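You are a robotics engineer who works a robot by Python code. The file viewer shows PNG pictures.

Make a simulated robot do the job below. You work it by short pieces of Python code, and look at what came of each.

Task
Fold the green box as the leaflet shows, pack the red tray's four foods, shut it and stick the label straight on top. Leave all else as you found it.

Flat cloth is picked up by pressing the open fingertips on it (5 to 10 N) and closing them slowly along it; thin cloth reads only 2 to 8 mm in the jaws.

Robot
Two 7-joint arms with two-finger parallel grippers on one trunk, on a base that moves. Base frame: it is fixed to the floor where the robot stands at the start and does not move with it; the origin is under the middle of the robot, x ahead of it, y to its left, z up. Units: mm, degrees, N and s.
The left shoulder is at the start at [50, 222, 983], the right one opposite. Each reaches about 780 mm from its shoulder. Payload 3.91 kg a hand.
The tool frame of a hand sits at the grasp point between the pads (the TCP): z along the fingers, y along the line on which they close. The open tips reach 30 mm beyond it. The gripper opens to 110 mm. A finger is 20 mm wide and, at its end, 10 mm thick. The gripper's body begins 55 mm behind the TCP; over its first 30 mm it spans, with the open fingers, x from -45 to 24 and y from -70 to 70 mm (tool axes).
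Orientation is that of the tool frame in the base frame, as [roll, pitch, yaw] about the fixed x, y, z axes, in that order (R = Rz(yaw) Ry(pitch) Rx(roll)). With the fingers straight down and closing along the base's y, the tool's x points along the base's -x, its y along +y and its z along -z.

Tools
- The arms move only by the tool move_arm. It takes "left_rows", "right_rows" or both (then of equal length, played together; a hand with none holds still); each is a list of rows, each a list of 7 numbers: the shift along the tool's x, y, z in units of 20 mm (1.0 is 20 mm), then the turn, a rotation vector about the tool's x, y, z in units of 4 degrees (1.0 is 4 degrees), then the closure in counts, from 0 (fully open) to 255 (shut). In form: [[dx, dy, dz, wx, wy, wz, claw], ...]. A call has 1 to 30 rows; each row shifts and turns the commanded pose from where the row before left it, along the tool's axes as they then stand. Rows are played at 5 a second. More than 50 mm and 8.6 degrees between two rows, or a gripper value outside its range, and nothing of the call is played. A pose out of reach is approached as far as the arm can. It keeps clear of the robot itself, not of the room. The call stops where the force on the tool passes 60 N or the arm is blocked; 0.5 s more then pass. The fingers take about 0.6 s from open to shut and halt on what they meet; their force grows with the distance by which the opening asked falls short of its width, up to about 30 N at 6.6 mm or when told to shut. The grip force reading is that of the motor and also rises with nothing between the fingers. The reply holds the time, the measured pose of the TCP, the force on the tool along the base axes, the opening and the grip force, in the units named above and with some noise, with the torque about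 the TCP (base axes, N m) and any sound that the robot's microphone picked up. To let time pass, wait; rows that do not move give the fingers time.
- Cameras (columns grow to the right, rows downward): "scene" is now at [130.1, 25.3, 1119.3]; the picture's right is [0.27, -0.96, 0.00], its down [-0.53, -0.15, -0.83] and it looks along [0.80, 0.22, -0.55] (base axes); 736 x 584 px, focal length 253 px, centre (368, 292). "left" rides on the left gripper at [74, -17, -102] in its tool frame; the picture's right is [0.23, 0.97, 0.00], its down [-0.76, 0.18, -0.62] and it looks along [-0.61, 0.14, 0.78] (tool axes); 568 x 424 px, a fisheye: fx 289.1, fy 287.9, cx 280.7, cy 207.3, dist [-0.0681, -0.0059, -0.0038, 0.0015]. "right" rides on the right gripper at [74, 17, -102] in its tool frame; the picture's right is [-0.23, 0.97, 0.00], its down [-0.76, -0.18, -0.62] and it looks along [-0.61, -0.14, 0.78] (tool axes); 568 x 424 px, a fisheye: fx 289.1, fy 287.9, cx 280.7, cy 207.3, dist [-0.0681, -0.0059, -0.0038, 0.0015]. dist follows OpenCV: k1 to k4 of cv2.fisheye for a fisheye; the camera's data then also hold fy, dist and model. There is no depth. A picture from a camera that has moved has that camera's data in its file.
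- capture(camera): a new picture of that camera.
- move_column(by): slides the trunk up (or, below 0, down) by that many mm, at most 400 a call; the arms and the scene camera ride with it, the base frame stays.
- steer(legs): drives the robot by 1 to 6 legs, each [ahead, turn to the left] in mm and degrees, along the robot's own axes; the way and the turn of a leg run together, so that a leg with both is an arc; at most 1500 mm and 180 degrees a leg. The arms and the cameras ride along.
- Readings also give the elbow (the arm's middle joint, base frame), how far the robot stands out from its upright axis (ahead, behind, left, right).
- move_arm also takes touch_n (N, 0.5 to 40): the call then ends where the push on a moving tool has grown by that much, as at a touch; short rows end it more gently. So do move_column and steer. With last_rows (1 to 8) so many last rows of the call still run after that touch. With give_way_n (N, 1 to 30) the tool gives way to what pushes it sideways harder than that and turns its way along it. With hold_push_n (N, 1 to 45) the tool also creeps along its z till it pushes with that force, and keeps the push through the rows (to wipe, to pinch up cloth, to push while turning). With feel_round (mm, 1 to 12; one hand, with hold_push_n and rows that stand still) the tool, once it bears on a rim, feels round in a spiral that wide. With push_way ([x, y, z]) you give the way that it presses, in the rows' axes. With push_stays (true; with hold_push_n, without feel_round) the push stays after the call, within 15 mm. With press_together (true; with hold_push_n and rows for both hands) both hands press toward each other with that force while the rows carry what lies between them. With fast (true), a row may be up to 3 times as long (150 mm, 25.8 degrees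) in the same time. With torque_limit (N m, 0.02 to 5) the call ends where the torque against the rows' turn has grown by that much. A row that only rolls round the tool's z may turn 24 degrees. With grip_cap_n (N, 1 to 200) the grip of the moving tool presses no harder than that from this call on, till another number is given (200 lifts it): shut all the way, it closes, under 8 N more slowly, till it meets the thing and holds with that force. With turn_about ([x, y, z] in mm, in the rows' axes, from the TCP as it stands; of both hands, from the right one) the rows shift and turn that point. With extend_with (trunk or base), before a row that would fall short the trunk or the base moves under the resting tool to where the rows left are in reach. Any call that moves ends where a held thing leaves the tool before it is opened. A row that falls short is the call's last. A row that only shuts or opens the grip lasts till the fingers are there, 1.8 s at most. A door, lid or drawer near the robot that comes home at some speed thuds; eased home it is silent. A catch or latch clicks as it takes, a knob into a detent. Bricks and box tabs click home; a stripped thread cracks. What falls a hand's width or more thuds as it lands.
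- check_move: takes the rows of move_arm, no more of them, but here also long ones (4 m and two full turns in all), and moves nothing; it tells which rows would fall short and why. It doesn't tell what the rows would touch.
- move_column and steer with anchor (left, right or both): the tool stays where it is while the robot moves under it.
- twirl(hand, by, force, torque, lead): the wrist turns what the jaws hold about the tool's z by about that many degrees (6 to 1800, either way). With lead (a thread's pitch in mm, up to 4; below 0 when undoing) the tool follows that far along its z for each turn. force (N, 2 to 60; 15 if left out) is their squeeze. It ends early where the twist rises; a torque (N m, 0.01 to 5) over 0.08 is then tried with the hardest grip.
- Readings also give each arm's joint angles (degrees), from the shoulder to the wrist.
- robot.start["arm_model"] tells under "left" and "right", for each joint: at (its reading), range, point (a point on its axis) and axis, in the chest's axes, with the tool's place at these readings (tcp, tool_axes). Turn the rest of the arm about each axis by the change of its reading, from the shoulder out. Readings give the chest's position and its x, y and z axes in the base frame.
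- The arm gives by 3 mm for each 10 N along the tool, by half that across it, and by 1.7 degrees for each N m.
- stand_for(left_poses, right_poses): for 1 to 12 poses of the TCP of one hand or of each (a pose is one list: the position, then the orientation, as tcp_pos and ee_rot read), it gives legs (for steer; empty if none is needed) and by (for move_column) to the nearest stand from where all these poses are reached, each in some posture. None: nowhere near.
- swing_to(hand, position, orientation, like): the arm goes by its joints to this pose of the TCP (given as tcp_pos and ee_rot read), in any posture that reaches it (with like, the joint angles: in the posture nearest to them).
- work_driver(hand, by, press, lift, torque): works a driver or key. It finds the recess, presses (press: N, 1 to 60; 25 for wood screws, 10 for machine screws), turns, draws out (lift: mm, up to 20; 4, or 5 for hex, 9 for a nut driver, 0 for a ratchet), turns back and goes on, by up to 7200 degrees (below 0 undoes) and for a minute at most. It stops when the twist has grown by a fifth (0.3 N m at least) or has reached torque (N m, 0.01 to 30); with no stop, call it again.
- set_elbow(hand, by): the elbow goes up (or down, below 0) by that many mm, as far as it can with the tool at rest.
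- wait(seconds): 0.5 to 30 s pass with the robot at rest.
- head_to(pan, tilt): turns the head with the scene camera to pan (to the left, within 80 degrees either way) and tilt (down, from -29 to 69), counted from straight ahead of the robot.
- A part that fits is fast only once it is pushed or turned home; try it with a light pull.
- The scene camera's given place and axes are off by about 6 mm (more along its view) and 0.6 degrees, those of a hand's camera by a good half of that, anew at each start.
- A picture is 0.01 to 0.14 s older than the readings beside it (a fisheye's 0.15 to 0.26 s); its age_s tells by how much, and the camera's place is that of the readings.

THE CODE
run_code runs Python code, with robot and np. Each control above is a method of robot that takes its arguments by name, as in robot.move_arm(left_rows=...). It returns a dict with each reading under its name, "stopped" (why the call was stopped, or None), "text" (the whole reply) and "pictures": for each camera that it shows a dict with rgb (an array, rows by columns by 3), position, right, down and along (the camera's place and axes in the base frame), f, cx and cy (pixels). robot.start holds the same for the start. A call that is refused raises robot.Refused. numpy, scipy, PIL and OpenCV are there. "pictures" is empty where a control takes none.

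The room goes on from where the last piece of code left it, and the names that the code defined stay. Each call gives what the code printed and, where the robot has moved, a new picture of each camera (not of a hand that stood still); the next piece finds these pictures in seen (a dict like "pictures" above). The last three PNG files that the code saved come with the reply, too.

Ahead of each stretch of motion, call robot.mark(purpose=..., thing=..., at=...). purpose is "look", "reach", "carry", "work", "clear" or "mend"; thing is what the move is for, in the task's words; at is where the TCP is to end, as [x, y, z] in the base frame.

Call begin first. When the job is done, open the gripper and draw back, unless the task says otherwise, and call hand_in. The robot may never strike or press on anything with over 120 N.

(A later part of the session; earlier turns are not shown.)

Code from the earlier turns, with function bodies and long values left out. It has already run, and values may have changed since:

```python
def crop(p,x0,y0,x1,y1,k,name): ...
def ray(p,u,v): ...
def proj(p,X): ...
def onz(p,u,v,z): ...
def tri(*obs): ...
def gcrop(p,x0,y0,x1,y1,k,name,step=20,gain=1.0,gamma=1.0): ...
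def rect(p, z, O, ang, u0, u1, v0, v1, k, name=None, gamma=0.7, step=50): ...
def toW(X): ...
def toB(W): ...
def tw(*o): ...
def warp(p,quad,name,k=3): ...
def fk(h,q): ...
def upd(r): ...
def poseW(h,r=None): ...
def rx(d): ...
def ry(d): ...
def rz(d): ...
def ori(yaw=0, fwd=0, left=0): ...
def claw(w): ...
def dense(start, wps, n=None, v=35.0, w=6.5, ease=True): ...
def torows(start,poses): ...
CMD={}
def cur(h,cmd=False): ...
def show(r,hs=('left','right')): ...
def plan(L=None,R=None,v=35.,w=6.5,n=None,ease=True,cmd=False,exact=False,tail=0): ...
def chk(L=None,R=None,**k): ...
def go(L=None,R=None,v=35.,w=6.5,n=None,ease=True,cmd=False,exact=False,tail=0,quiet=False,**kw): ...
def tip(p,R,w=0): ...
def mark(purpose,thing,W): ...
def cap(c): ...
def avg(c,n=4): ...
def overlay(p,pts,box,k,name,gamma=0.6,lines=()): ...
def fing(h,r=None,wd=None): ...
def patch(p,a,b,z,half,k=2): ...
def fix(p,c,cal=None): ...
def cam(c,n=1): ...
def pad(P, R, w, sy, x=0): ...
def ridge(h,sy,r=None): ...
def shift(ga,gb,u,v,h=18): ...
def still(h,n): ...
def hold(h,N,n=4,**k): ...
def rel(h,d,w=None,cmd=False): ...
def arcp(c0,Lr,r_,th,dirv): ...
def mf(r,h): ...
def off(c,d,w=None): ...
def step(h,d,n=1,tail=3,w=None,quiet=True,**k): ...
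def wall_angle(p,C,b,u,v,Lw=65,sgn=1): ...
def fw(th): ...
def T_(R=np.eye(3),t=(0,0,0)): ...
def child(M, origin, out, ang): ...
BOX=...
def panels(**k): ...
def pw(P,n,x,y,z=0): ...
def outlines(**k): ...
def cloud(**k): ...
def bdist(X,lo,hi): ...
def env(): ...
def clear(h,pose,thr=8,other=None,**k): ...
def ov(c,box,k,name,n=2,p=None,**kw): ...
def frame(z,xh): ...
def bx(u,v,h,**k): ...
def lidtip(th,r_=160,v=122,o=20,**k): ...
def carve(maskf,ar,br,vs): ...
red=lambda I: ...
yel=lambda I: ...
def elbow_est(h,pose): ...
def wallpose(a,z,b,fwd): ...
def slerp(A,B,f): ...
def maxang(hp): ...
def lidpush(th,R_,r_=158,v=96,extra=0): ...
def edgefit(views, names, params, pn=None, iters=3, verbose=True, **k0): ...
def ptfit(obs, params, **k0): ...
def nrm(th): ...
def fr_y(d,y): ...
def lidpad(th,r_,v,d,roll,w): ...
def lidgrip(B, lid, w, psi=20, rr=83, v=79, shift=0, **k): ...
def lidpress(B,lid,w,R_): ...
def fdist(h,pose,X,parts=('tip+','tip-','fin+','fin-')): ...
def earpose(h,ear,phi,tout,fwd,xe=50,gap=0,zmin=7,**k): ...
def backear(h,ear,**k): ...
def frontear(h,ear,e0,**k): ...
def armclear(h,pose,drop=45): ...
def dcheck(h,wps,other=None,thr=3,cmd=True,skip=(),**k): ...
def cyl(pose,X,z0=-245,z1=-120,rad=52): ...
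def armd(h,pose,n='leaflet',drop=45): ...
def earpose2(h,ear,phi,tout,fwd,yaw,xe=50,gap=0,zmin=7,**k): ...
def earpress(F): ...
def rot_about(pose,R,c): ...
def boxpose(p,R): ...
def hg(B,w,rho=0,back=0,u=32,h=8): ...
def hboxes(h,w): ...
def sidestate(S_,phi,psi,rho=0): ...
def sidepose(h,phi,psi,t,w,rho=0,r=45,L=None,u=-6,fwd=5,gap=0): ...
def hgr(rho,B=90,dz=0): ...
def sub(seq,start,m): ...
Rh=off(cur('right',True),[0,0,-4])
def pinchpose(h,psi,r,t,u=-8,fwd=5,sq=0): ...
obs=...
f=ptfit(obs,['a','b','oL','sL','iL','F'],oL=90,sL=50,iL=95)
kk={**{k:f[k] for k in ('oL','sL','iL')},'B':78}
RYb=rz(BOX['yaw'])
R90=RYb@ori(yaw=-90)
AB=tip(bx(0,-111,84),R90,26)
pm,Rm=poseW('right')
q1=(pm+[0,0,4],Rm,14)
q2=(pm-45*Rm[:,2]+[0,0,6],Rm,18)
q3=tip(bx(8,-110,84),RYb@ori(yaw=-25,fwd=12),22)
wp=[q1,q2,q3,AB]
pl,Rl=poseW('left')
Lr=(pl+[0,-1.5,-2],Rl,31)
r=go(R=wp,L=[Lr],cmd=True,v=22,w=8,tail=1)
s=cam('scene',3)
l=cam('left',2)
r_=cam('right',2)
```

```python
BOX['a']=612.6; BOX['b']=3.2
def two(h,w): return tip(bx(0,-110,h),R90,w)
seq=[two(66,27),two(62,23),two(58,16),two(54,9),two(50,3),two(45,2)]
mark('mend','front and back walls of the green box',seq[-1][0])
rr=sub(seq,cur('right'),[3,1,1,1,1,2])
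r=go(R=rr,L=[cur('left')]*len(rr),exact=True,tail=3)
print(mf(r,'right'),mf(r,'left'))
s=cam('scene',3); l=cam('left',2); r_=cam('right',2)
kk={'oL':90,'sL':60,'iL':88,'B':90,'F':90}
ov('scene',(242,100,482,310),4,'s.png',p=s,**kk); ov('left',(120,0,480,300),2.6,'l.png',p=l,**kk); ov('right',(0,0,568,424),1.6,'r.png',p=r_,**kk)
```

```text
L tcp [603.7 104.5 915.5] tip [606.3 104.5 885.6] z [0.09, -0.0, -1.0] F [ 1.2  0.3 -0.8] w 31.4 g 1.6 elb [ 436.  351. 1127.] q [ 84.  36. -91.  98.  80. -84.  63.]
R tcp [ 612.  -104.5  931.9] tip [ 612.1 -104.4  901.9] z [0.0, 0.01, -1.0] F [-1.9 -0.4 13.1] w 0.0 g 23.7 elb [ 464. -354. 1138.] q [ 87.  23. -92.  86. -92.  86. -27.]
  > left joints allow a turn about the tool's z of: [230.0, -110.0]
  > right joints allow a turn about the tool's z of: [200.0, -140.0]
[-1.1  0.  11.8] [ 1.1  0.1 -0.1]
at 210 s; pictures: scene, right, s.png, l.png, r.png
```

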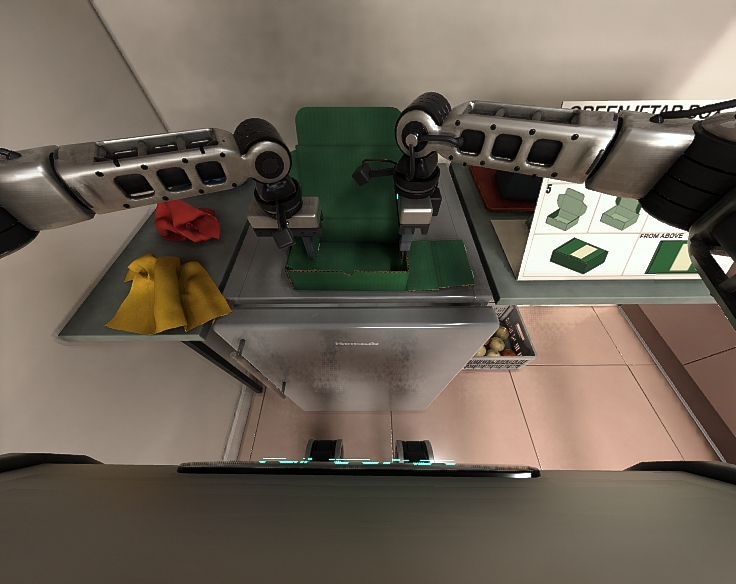

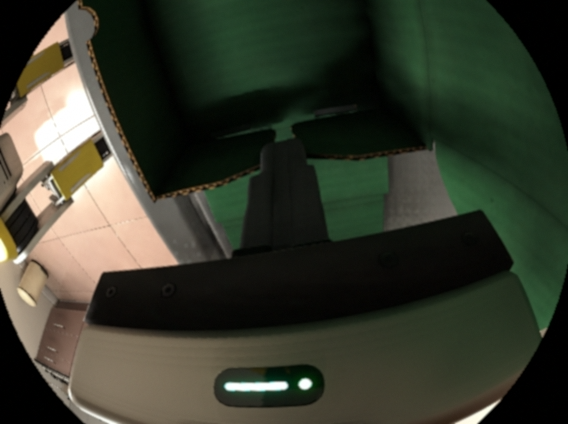

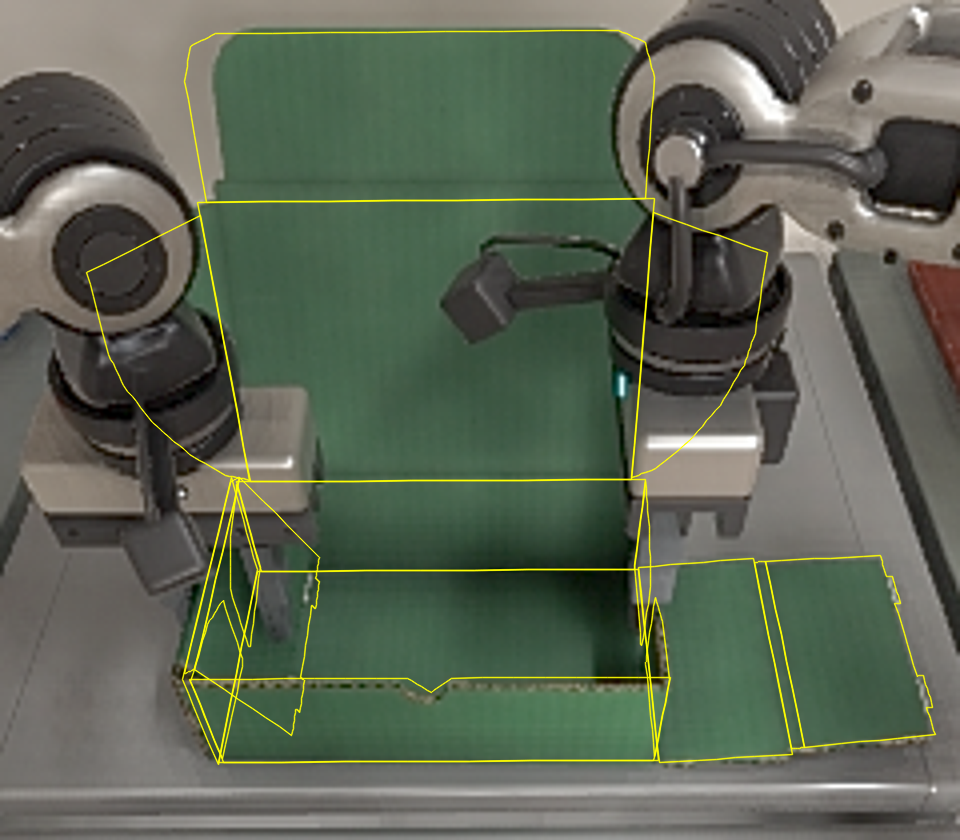

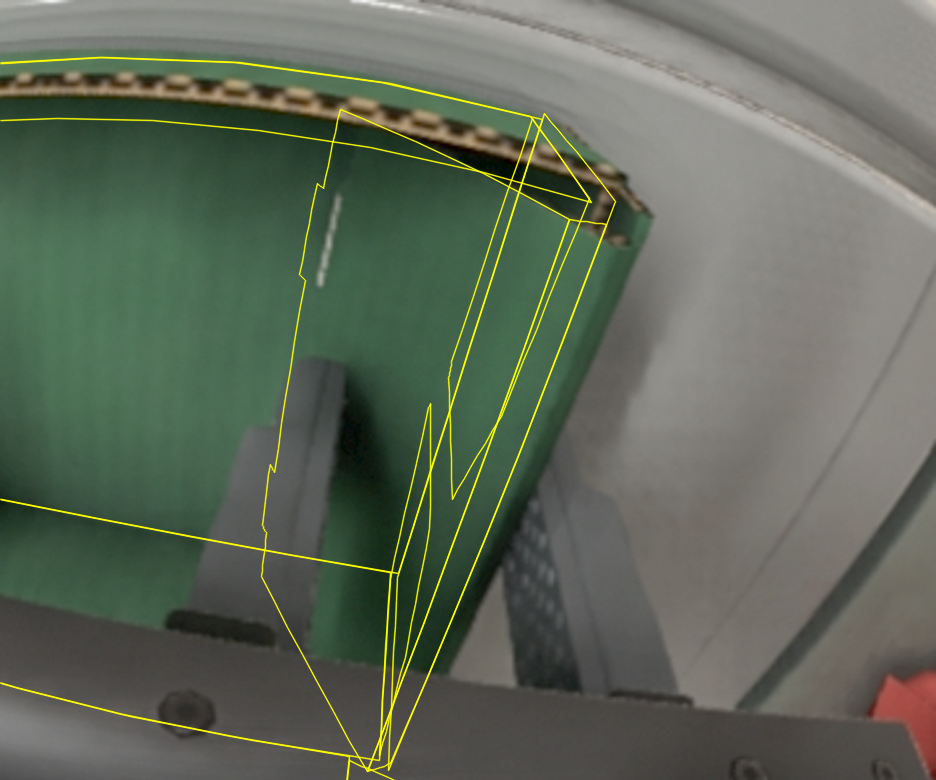

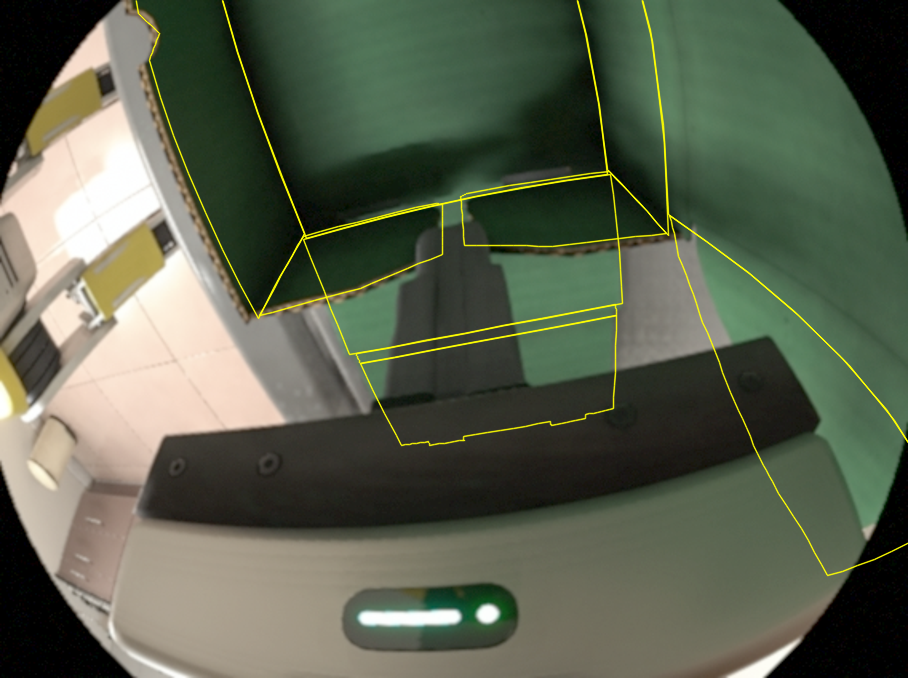

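```python
pl,Rl=poseW('left')
def lp(dz,w,db=0): return (pl+[0,(31.4-w)/2-0.5+db,dz],Rl,w)
seq=[lp(-3,28),lp(-6,24),lp(-8,20),lp(-10,16),lp(-11,12)]
mark('work','left inner wall of the green box',seq[-1][0])
r=go(L=seq,R=[cur('right')]*len(seq),exact=True,tail=3)
print(mf(r,'left'),mf(r,'right')); print([x for x in r['text'].split('\n') if 'sound' in x or 'heard' in x or 'click' in x])
s=cam('scene',3); l=cam('left',3)
gcrop(s,262,190,382,300,7,'s.png',step=0,gamma=0.55); gcrop(l,200,10,400,200,4.5,'l.png',step=20,gamma=0.5)
```

```text
STOPPED: stopped in row 6 (left hand): the held thing left the tool; the commanded pose is now the measured one
L tcp [602.6 111.3 905.7] tip [605.3 111.2 875.8] z [0.09, -0.0, -1.0] F [-0.1 -2.5  0.8] w 15.5 g 0.8 elb [ 433.  354. 1123.] q [ 83.  38. -91.  99.  79. -83.  62.]
R tcp [ 613.  -103.4  933.2] tip [ 613.2 -103.3  903.2] z [0.01, 0.0, -1.0] F [0.  0.5 3.5] w 0.0 g 23.8 elb [ 466. -356. 1141.] q [ 87.  23. -92.  86. -92.  86. -27.]
  > left joints allow a turn about the tool's z of: [230.0, -110.0]
  > right joints allow a turn about the tool's z of: [200.0, -140.0]
  > stopped in row 6 (left hand): the held thing left the tool; the commanded pose is now the measured one
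[-0.1 -2.5  0.8] [0.  0.5 3.5]
[]
at 211 s; pictures: scene, left, s.png, l.png
```

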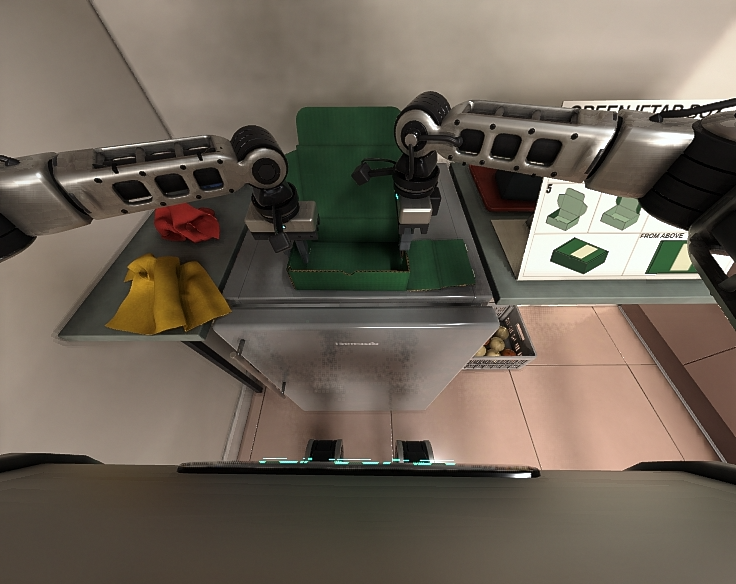

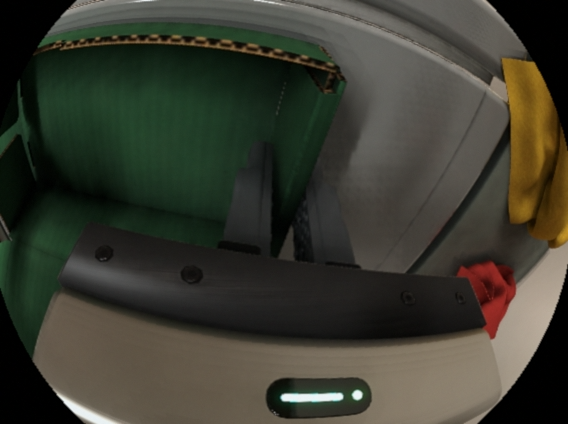

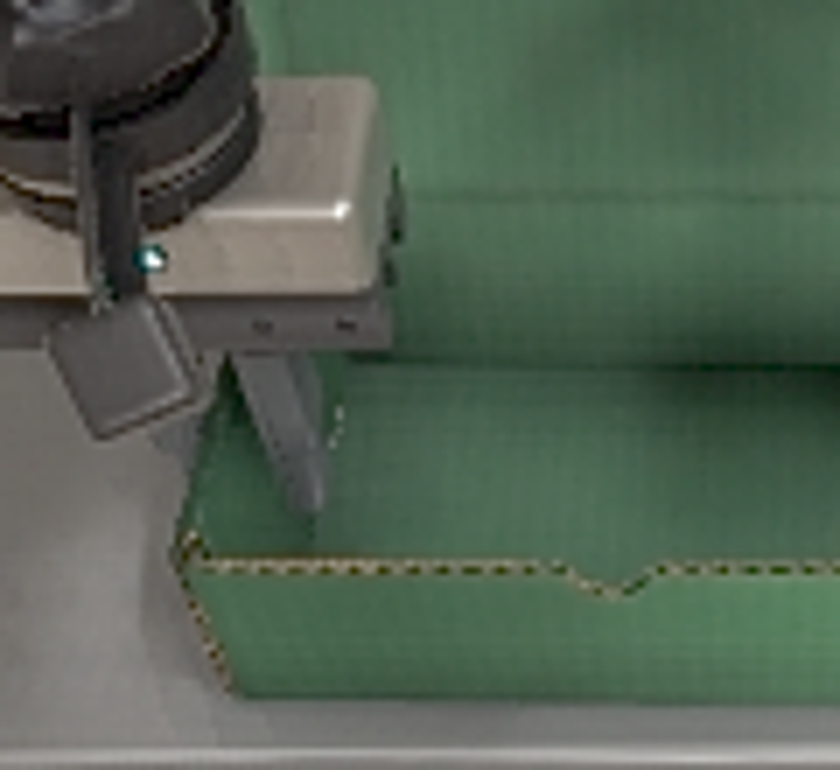

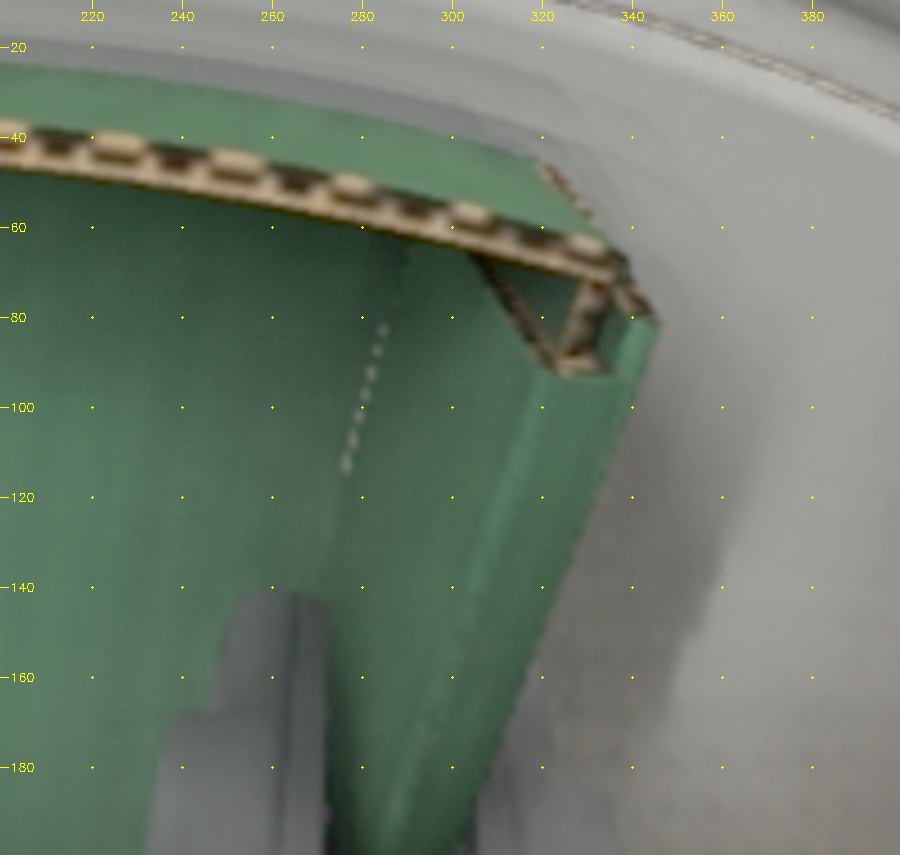

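```python
pl,Rl=poseW('left')
seq=[(pl+[0,1,-1],Rl,12),(pl+[0,1.5,-1.5],Rl,8),(pl+[0,1.5,-2],Rl,0)]
mark('work','left inner wall of the green box',seq[-1][0])
Rr=off(cur('right'),[0,-1,-3])
r=go(L=seq,R=[Rr]*len(seq),exact=True,tail=3)
print(mf(r,'left'),mf(r,'right')); print(r['text'])
s=cam('scene',3); l=cam('left',3)
gcrop(s,262,190,382,300,7,'s.png',step=0,gamma=0.55); gcrop(l,200,10,400,200,4.5,'l.png',step=20,gamma=0.5)
```

```text
L tcp [602.8 112.5 904.8] tip [605.3 112.6 874.9] z [0.09, 0.0, -1.0] F [ 0.9 -2.1  2.9] w 8.3 g 28.2 elb [ 434.  354. 1120.] q [ 82.  38. -91.  99.  79. -83.  62.]
R tcp [ 613.  -103.7  933.2] tip [ 613.3 -103.5  903.2] z [0.01, 0.01, -1.0] F [-0.5  0.2  8.3] w 0.0 g 23.0 elb [ 463. -355. 1138.] q [ 87.  23. -92.  87. -93.  86. -27.]
  > left joints allow a turn about the tool's z of: [230.0, -110.0]
  > right joints allow a turn about the tool's z of: [200.0, -140.0]
[ 1.2 -0.7  3.9] [-0.7 -0.   8.2]
time_s: 213.0
left_tcp_pos: [550.3, 270.5, 904.8]
left_ee_rot: [179.9, 4.9, -164.5]
left_wrist_force: [1.4, -1.8, 2.9]
left_mean force: [1.31, -0.35, 3.88]
left_moment: [0.25, 0.11, -0.08]
left_gripper_width: 8.3
left_finger_force: 28.2
left_joint angles: [82.5, 37.7, -91.3, 98.8, 78.9, -82.8, 61.9]
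left_elbow: [322.7, 457.4, 1119.5]
right_tcp_pos: [618.3, 65.0, 933.2]
right_ee_rot: [179.5, -0.3, 105.6]
right_wrist_force: [-0.5, 0.1, 8.3]
right_mean force: [-0.7, -0.22, 8.18]
right_moment: [-0.02, 0.04, 0.01]
right_gripper_width: 0.0
right_finger_force: 23.0
right_joint angles: [87.3, 23.0, -92.2, 86.7, -92.6, 86.1, -26.6]
right_elbow: [541.6, -217.8, 1137.8]
left joints allow a turn about the tool's z of: [230.0, -110.0]
right joints allow a turn about the tool's z of: [200.0, -140.0]
trunk travel left (down, up): [-396.0, 86.0]
robot x, y, heading: [137.2, 4.5, 15.4]
stands out: [533.0, 293.0, 449.0, 381.0]
chest position: [138.0, 5.8, 1154.4]
chest axes: [[0.9645, 0.2642, 0.0008], [-0.2642, 0.9645, 0.0], [-0.0007, -0.0003, 1.0]]
head pan, tilt: [0.0, 54.9]
at 213 s; pictures: scene, left, s.png, l.png
```

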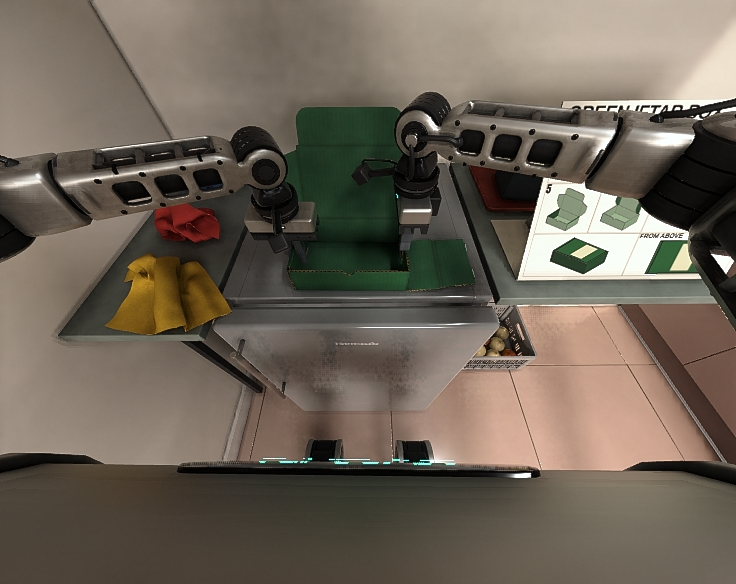

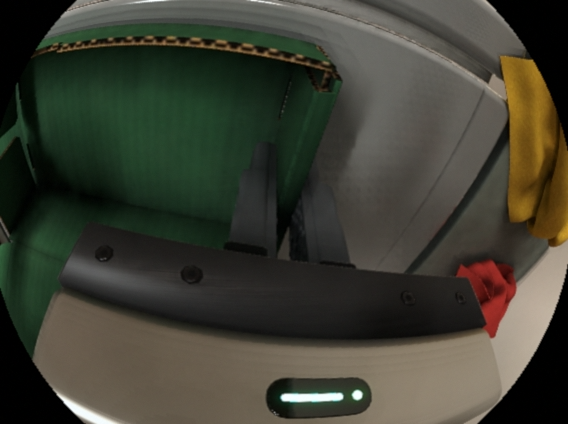

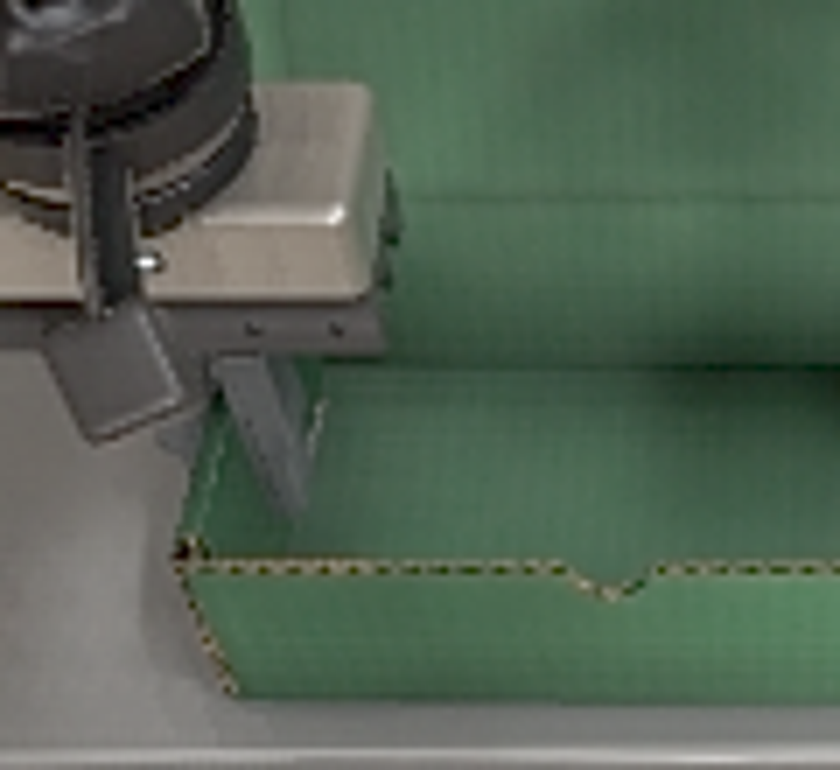

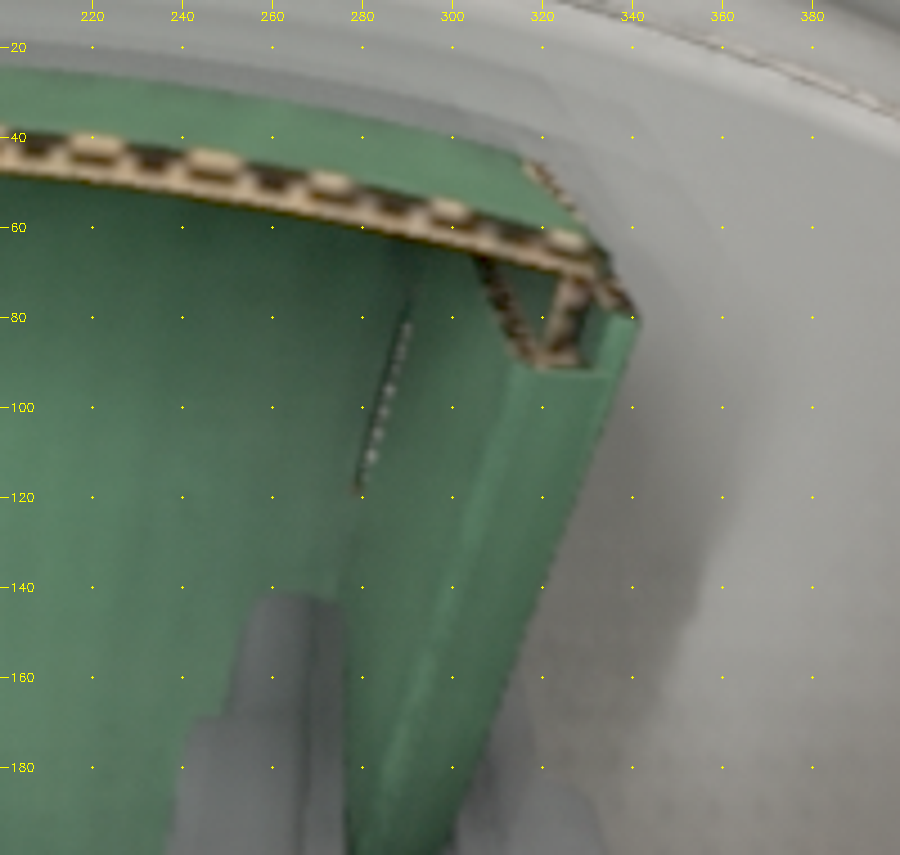

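```python
def snd(r): return [x for x in r['text'].split('\n') if any(k in x.lower() for k in ('sound','heard','click','micro','thud'))]
mark('work','left inner wall of the green box',off(cur('left'),[0,0,-3])[0])
r=go(L=[off(cur('left'),[0,0,-8],0)],R=[cur('right')],n=3,tail=3,ease=False)
print(mf(r,'left'),mf(r,'right'),snd(r))
l=cam('left',3); gcrop(l,240,40,360,140,8,'l.png',step=20,gamma=0.5)
```

```text
L tcp [602.8 112.5 904.7] tip [605.3 112.5 874.8] z [0.09, -0.0, -1.0] F [-3.   1.9 19.8] w 8.3 g 28.6 elb [ 434.  354. 1120.] q [ 82.  38. -91.  98.  79. -83.  62.]
R tcp [ 613.4 -104.   932.7] tip [ 613.8 -103.8  902.7] z [0.01, 0.01, -1.0] F [1.9 0.7 7.2] w 0.0 g 23.3 elb [ 466. -355. 1142.] q [ 87.  23. -92.  87. -93.  86. -27.]
  > left joints allow a turn about the tool's z of: [230.0, -110.0]
  > right joints allow a turn about the tool's z of: [200.0, -140.0]
[-3.4  1.7 19.7] [2.1 0.6 6.4] []
at 214 s; pictures: scene, l.png
```

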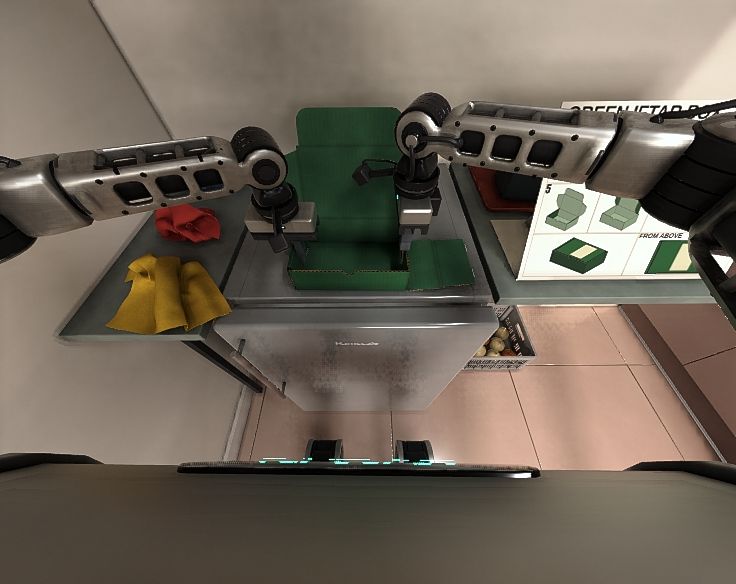

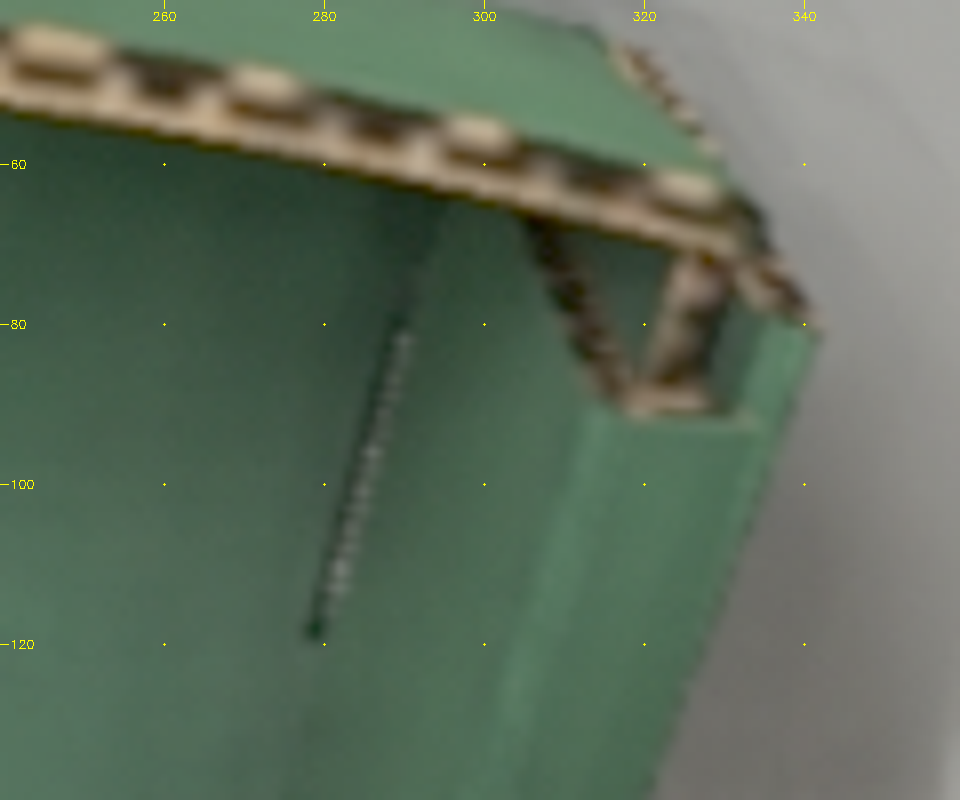

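```python
pl,Rl=poseW('left'); CMD['left']=(pl-[0,0,10],Rl,0)
mark('work','left inner wall of the green box (check that it holds)',pl)
r=go(L=[(pl,Rl,0),(pl+[0,-1,0],Rl,13),(pl+[0,-2,0],Rl,20)],R=[cur('right')]*3,cmd=False if False else True,exact=True,tail=3) if CMD.update({'right':cur('right')}) is None else None
print(mf(r,'left'),mf(r,'right'),snd(r))
l=cam('left',3); s=cam('scene',3); gcrop(l,220,30,380,190,6,'l.png',step=20,gamma=0.5); gcrop(s,262,190,382,300,7,'s.png',step=0,gamma=0.55)
```

```text
L tcp [602.4 111.9 905.3] tip [605.  111.8 875.4] z [0.09, -0.01, -1.0] F [ 0.5 -2.5 -0.3] w 19.7 g 0.5 elb [ 433.  359. 1120.] q [ 82.  38. -91.  99.  79. -83.  62.]
R tcp [ 613.8 -103.9  932.7] tip [ 614.  -103.7  902.7] z [0.01, 0.01, -1.0] F [-0.3 -0.   7. ] w 0.0 g 22.9 elb [ 466. -355. 1142.] q [ 87.  23. -92.  87. -93.  86. -27.]
  > left joints allow a turn about the tool's z of: [230.0, -110.0]
  > right joints allow a turn about the tool's z of: [200.0, -140.0]
[ 0.7 -1.8 -0.3] [-0.2  0.3  8.1] []
at 216 s; pictures: scene, left, l.png, s.png
```

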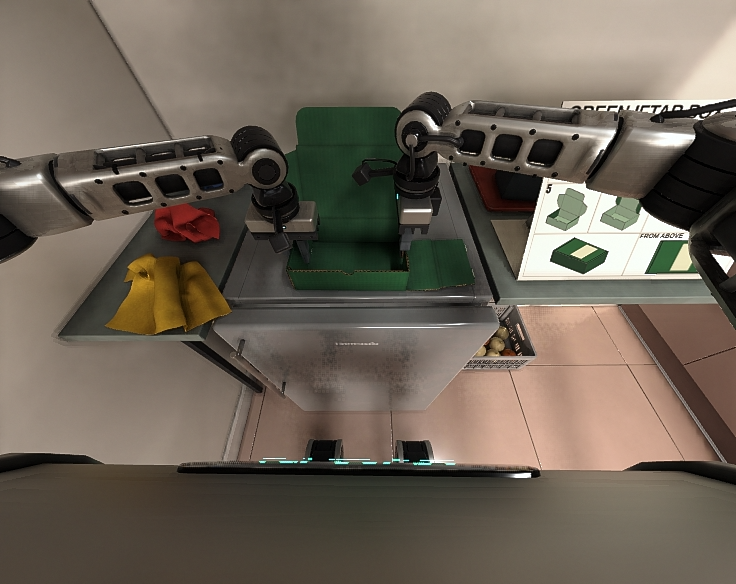

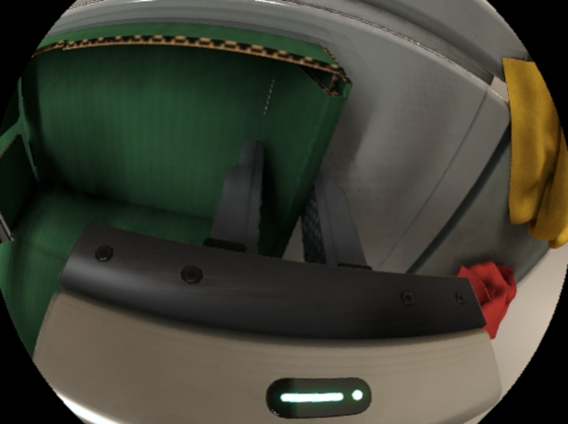

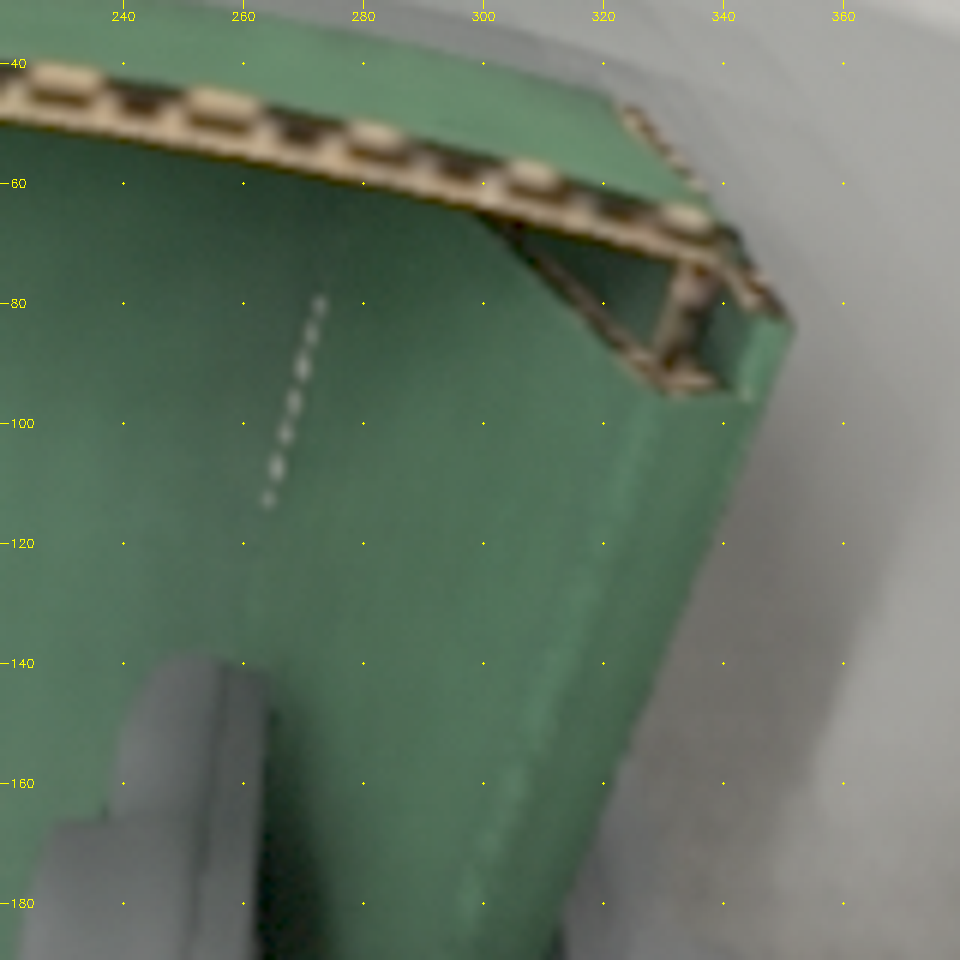

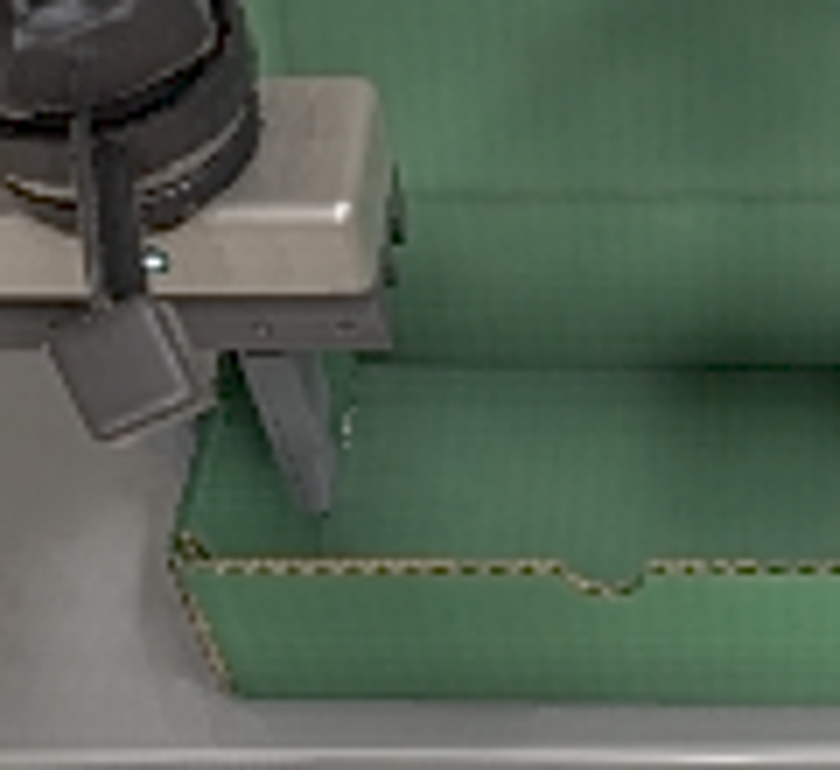

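```python
pl,Rl=poseW('left')
seq=[(pl+[0,0.5,-1],Rl,12),(pl+[0,0.8,-2.5],Rl,0)]+[(pl+[0,0.8,-d],Rl,0) for d in (6,10,14,17,20)]
mark('work','left inner wall of the green box',pl+[0,1,-4])
r=go(L=seq,R=[cur('right')]*len(seq),exact=True,tail=3)
print(mf(r,'left'),mf(r,'right'),snd(r))
l=cam('left',3); gcrop(l,240,40,360,140,8,'l.png',step=20,gamma=0.5)
```

```text
L tcp [602.3 112.9 903.4] tip [605.2 112.9 873.5] z [0.1, -0.0, -1.0] F [-6.6  7.7 36.5] w 8.2 g 29.9 elb [ 433.  358. 1118.] q [ 82.  38. -91.  99.  78. -83.  62.]
R tcp [ 613.4 -104.3  932.5] tip [ 614.1 -104.1  902.5] z [0.02, 0.01, -1.0] F [ 3.  -0.5  4.6] w 0.0 g 23.4 elb [ 466. -355. 1142.] q [ 87.  23. -92.  87. -93.  86. -27.]
  > left joints allow a turn about the tool's z of: [230.0, -110.0]
  > right joints allow a turn about the tool's z of: [200.0, -140.0]
[-7.   6.9 35.8] [4.1 0.6 5.4] []
at 218 s; pictures: scene, left, l.png
```

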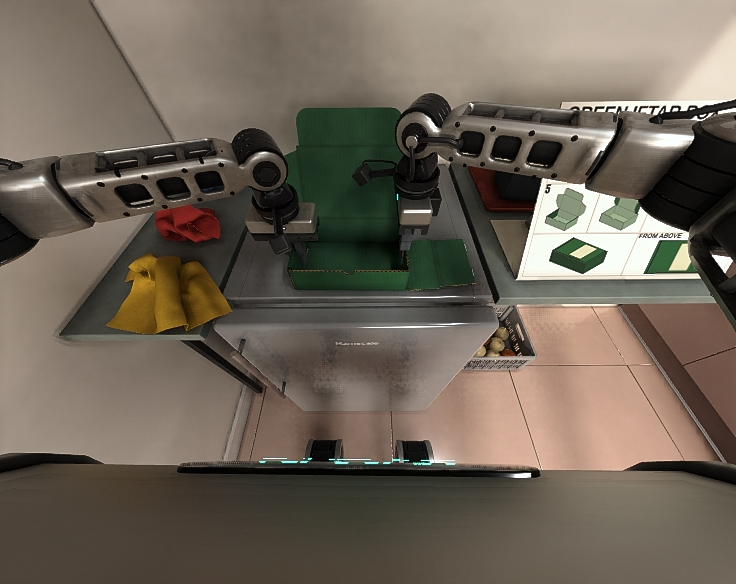

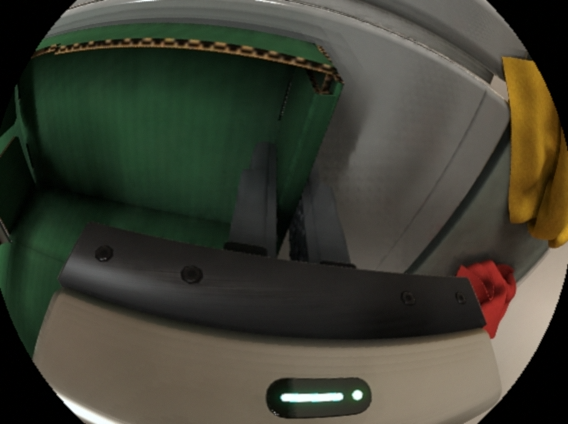

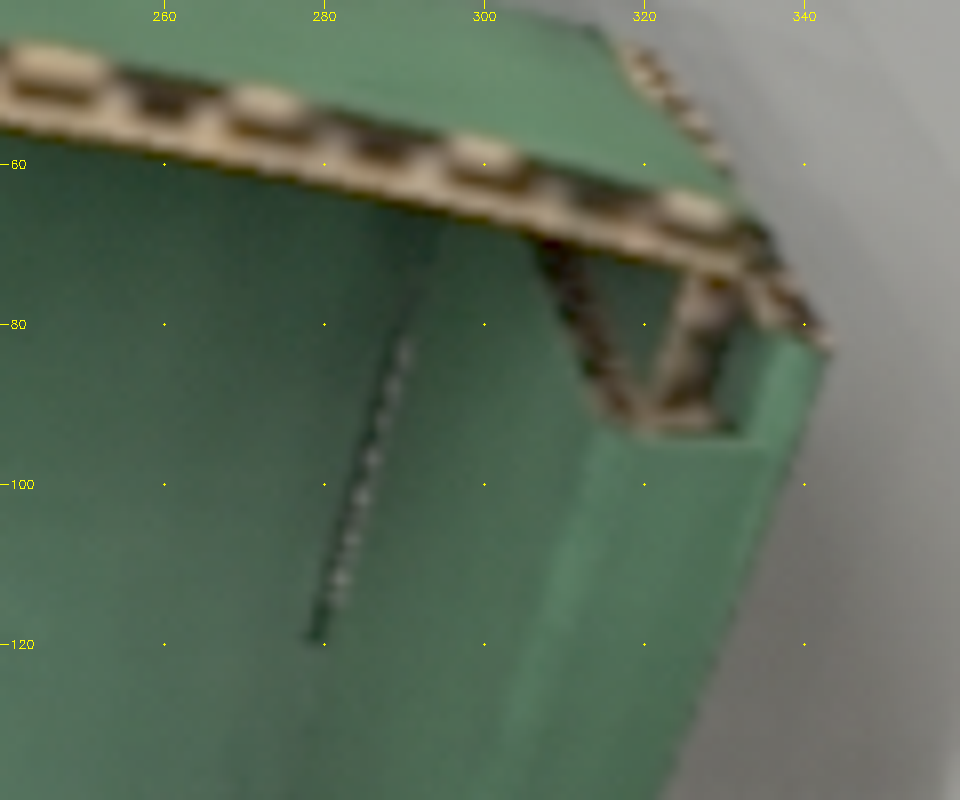

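```python
pl,Rl=poseW('left'); CMD['left']=(pl+[-2,2,-18],Rl,0); pr,Rr=poseW('right'); CMD['right']=(pr-[0,0,2.5],Rr,0)
Lq=(pl+[0,-1.5,1],Rl,16)
def two(h,w): return tip((613.2,-106.5,851+h),R90,w)
seq=[two(58,8),two(66,30),two(69,44),two(66,44),two(63,41),two(60,35),two(57,28),two(53,22),two(49,18),two(46,18)]
Ls=[(pl+[-1,1,-8],Rl,0),(pl+[0,0,0],Rl,8)]+[Lq]*8
mark('mend','front and back walls of the green box',seq[-1][0])
r=go(L=Ls,R=seq,cmd=True,exact=True,tail=3)
print(mf(r,'left'),mf(r,'right'),snd(r))
l=cam('left',3); gcrop(l,240,40,360,140,7,'l.png',step=20,gamma=0.5); r_=cam('right',2); ov('right',(80,0,480,280),2.4,'r.png',p=r_,oL=90,sL=90,iL=80,B=90,F=90)
```

```text
L tcp [603.9 109.2 904.3] tip [606.6 109.2 874.4] z [0.09, -0.0, -1.0] F [-0.4  1.2  0.1] w 15.3 g 2.2 elb [ 438.  353. 1120.] q [ 82.  37. -90.  98.  78. -83.  62.]
R tcp [ 613.7 -106.7  935.1] tip [ 613.4 -106.6  905.1] z [-0.01, 0.0, -1.0] F [ 0.1 -0.8 18.1] w 16.0 g 0.1 elb [ 466. -349. 1141.] q [ 87.  23. -92.  85. -92.  87. -28.]
  > left joints allow a turn about the tool's z of: [230.0, -110.0]
  > right joints allow a turn about the tool's z of: [200.0, -140.0]
[0.2 1.3 0. ] [-0.4 -1.2 18.5] []
at 221 s; pictures: scene, right, left, l.png, r.png
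```

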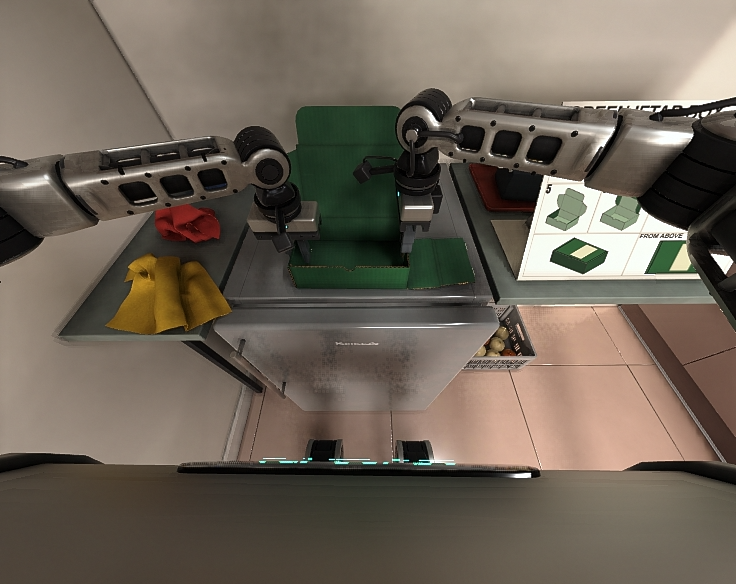

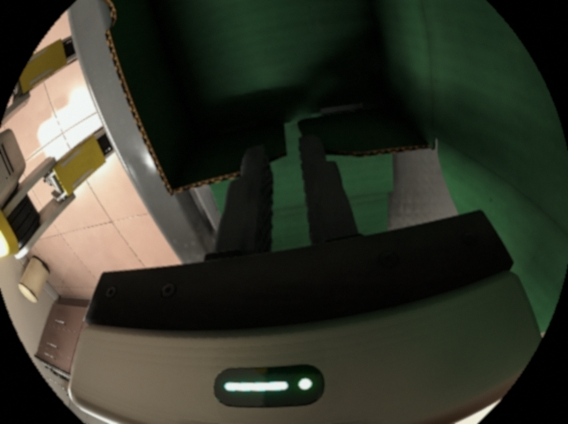

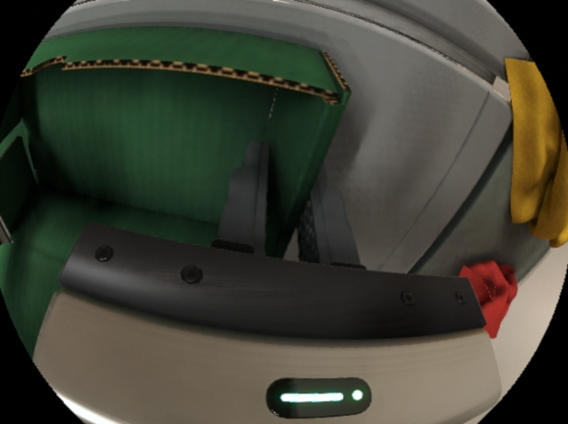

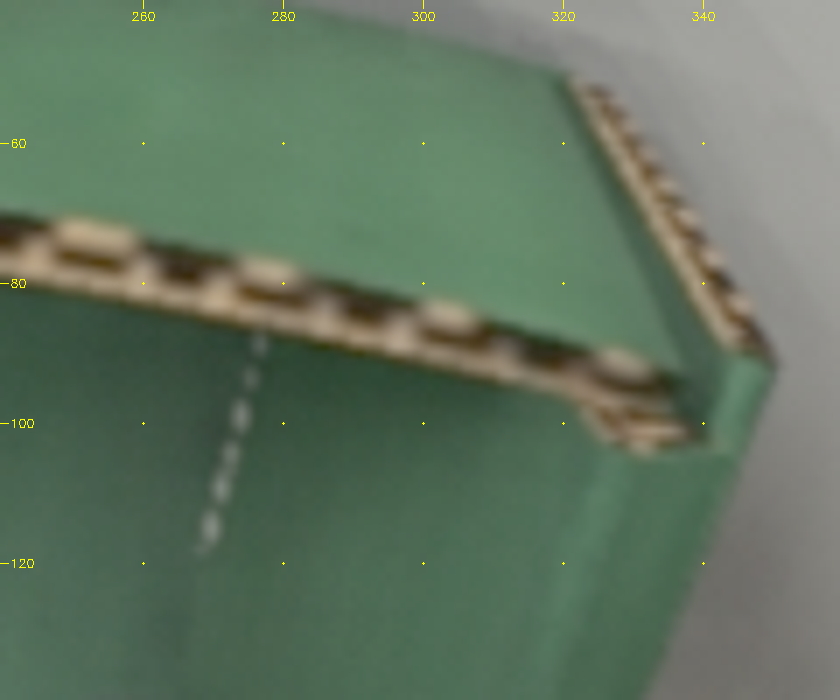

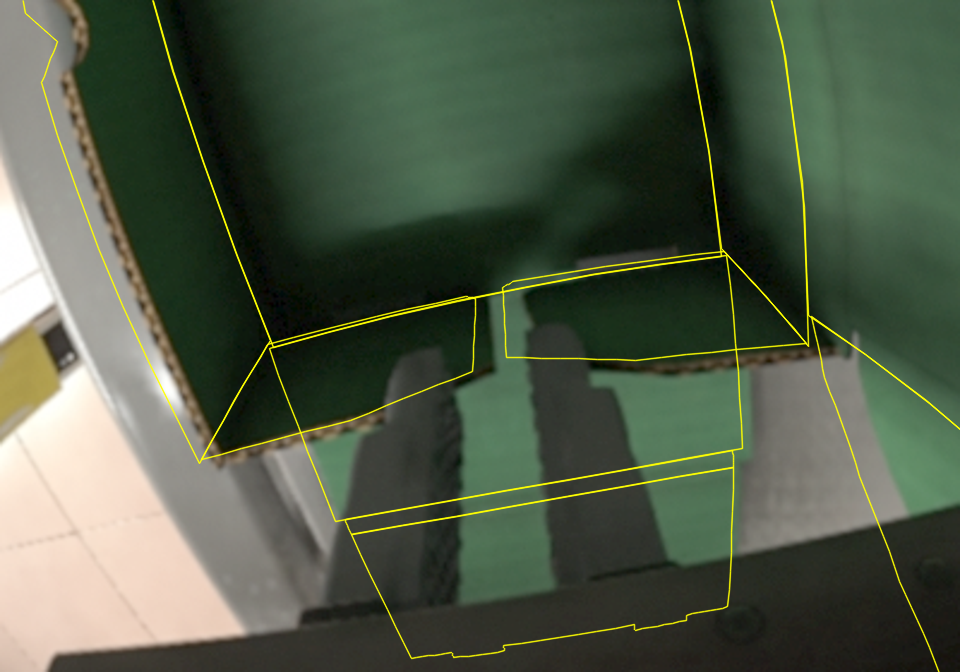

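```python
pl,Rl=poseW('left')
seq=[(pl+[0,1,-1],Rl,11),(pl+[0,2,-3],Rl,0)]+[(pl+[0,2.3,-d],Rl,0) for d in (6,10)]
mark('work','left inner wall of the green box',pl+[0,2,-3])
r=go(L=seq,R=[cur('right')]*len(seq),exact=True,tail=4)
print(mf(r,'left'),mf(r,'right'),snd(r))
l=cam('left',3); gcrop(l,240,40,360,140,8,'l.png',step=20,gamma=0.5)
s=cam('scene',4); gcrop(s,272,180,342,300,8,'s.png',step=10,gamma=0.55)
```

```text
L tcp [604.1 111.1 904.1] tip [606.8 111.2 874.2] z [0.09, 0.0, -1.0] F [-3.6  5.9 18.1] w 8.3 g 29.8 elb [ 438.  353. 1120.] q [ 82.  37. -90.  98.  78. -83.  61.]
R tcp [ 613.5 -106.4  935.2] tip [ 613.2 -106.3  905.2] z [-0.01, 0.0, -1.0] F [ 2.6  0.2 16.7] w 16.4 g 0.0 elb [ 467. -355. 1137.] q [ 87.  23. -92.  85. -92.  87. -28.]
  > left joints allow a turn about the tool's z of: [230.0, -110.0]
  > right joints allow a turn about the tool's z of: [200.0, -140.0]
[-3.7  5.4 18.1] [ 2.1  0.2 17. ] []
at 223 s; pictures: scene, left, l.png, s.png
```

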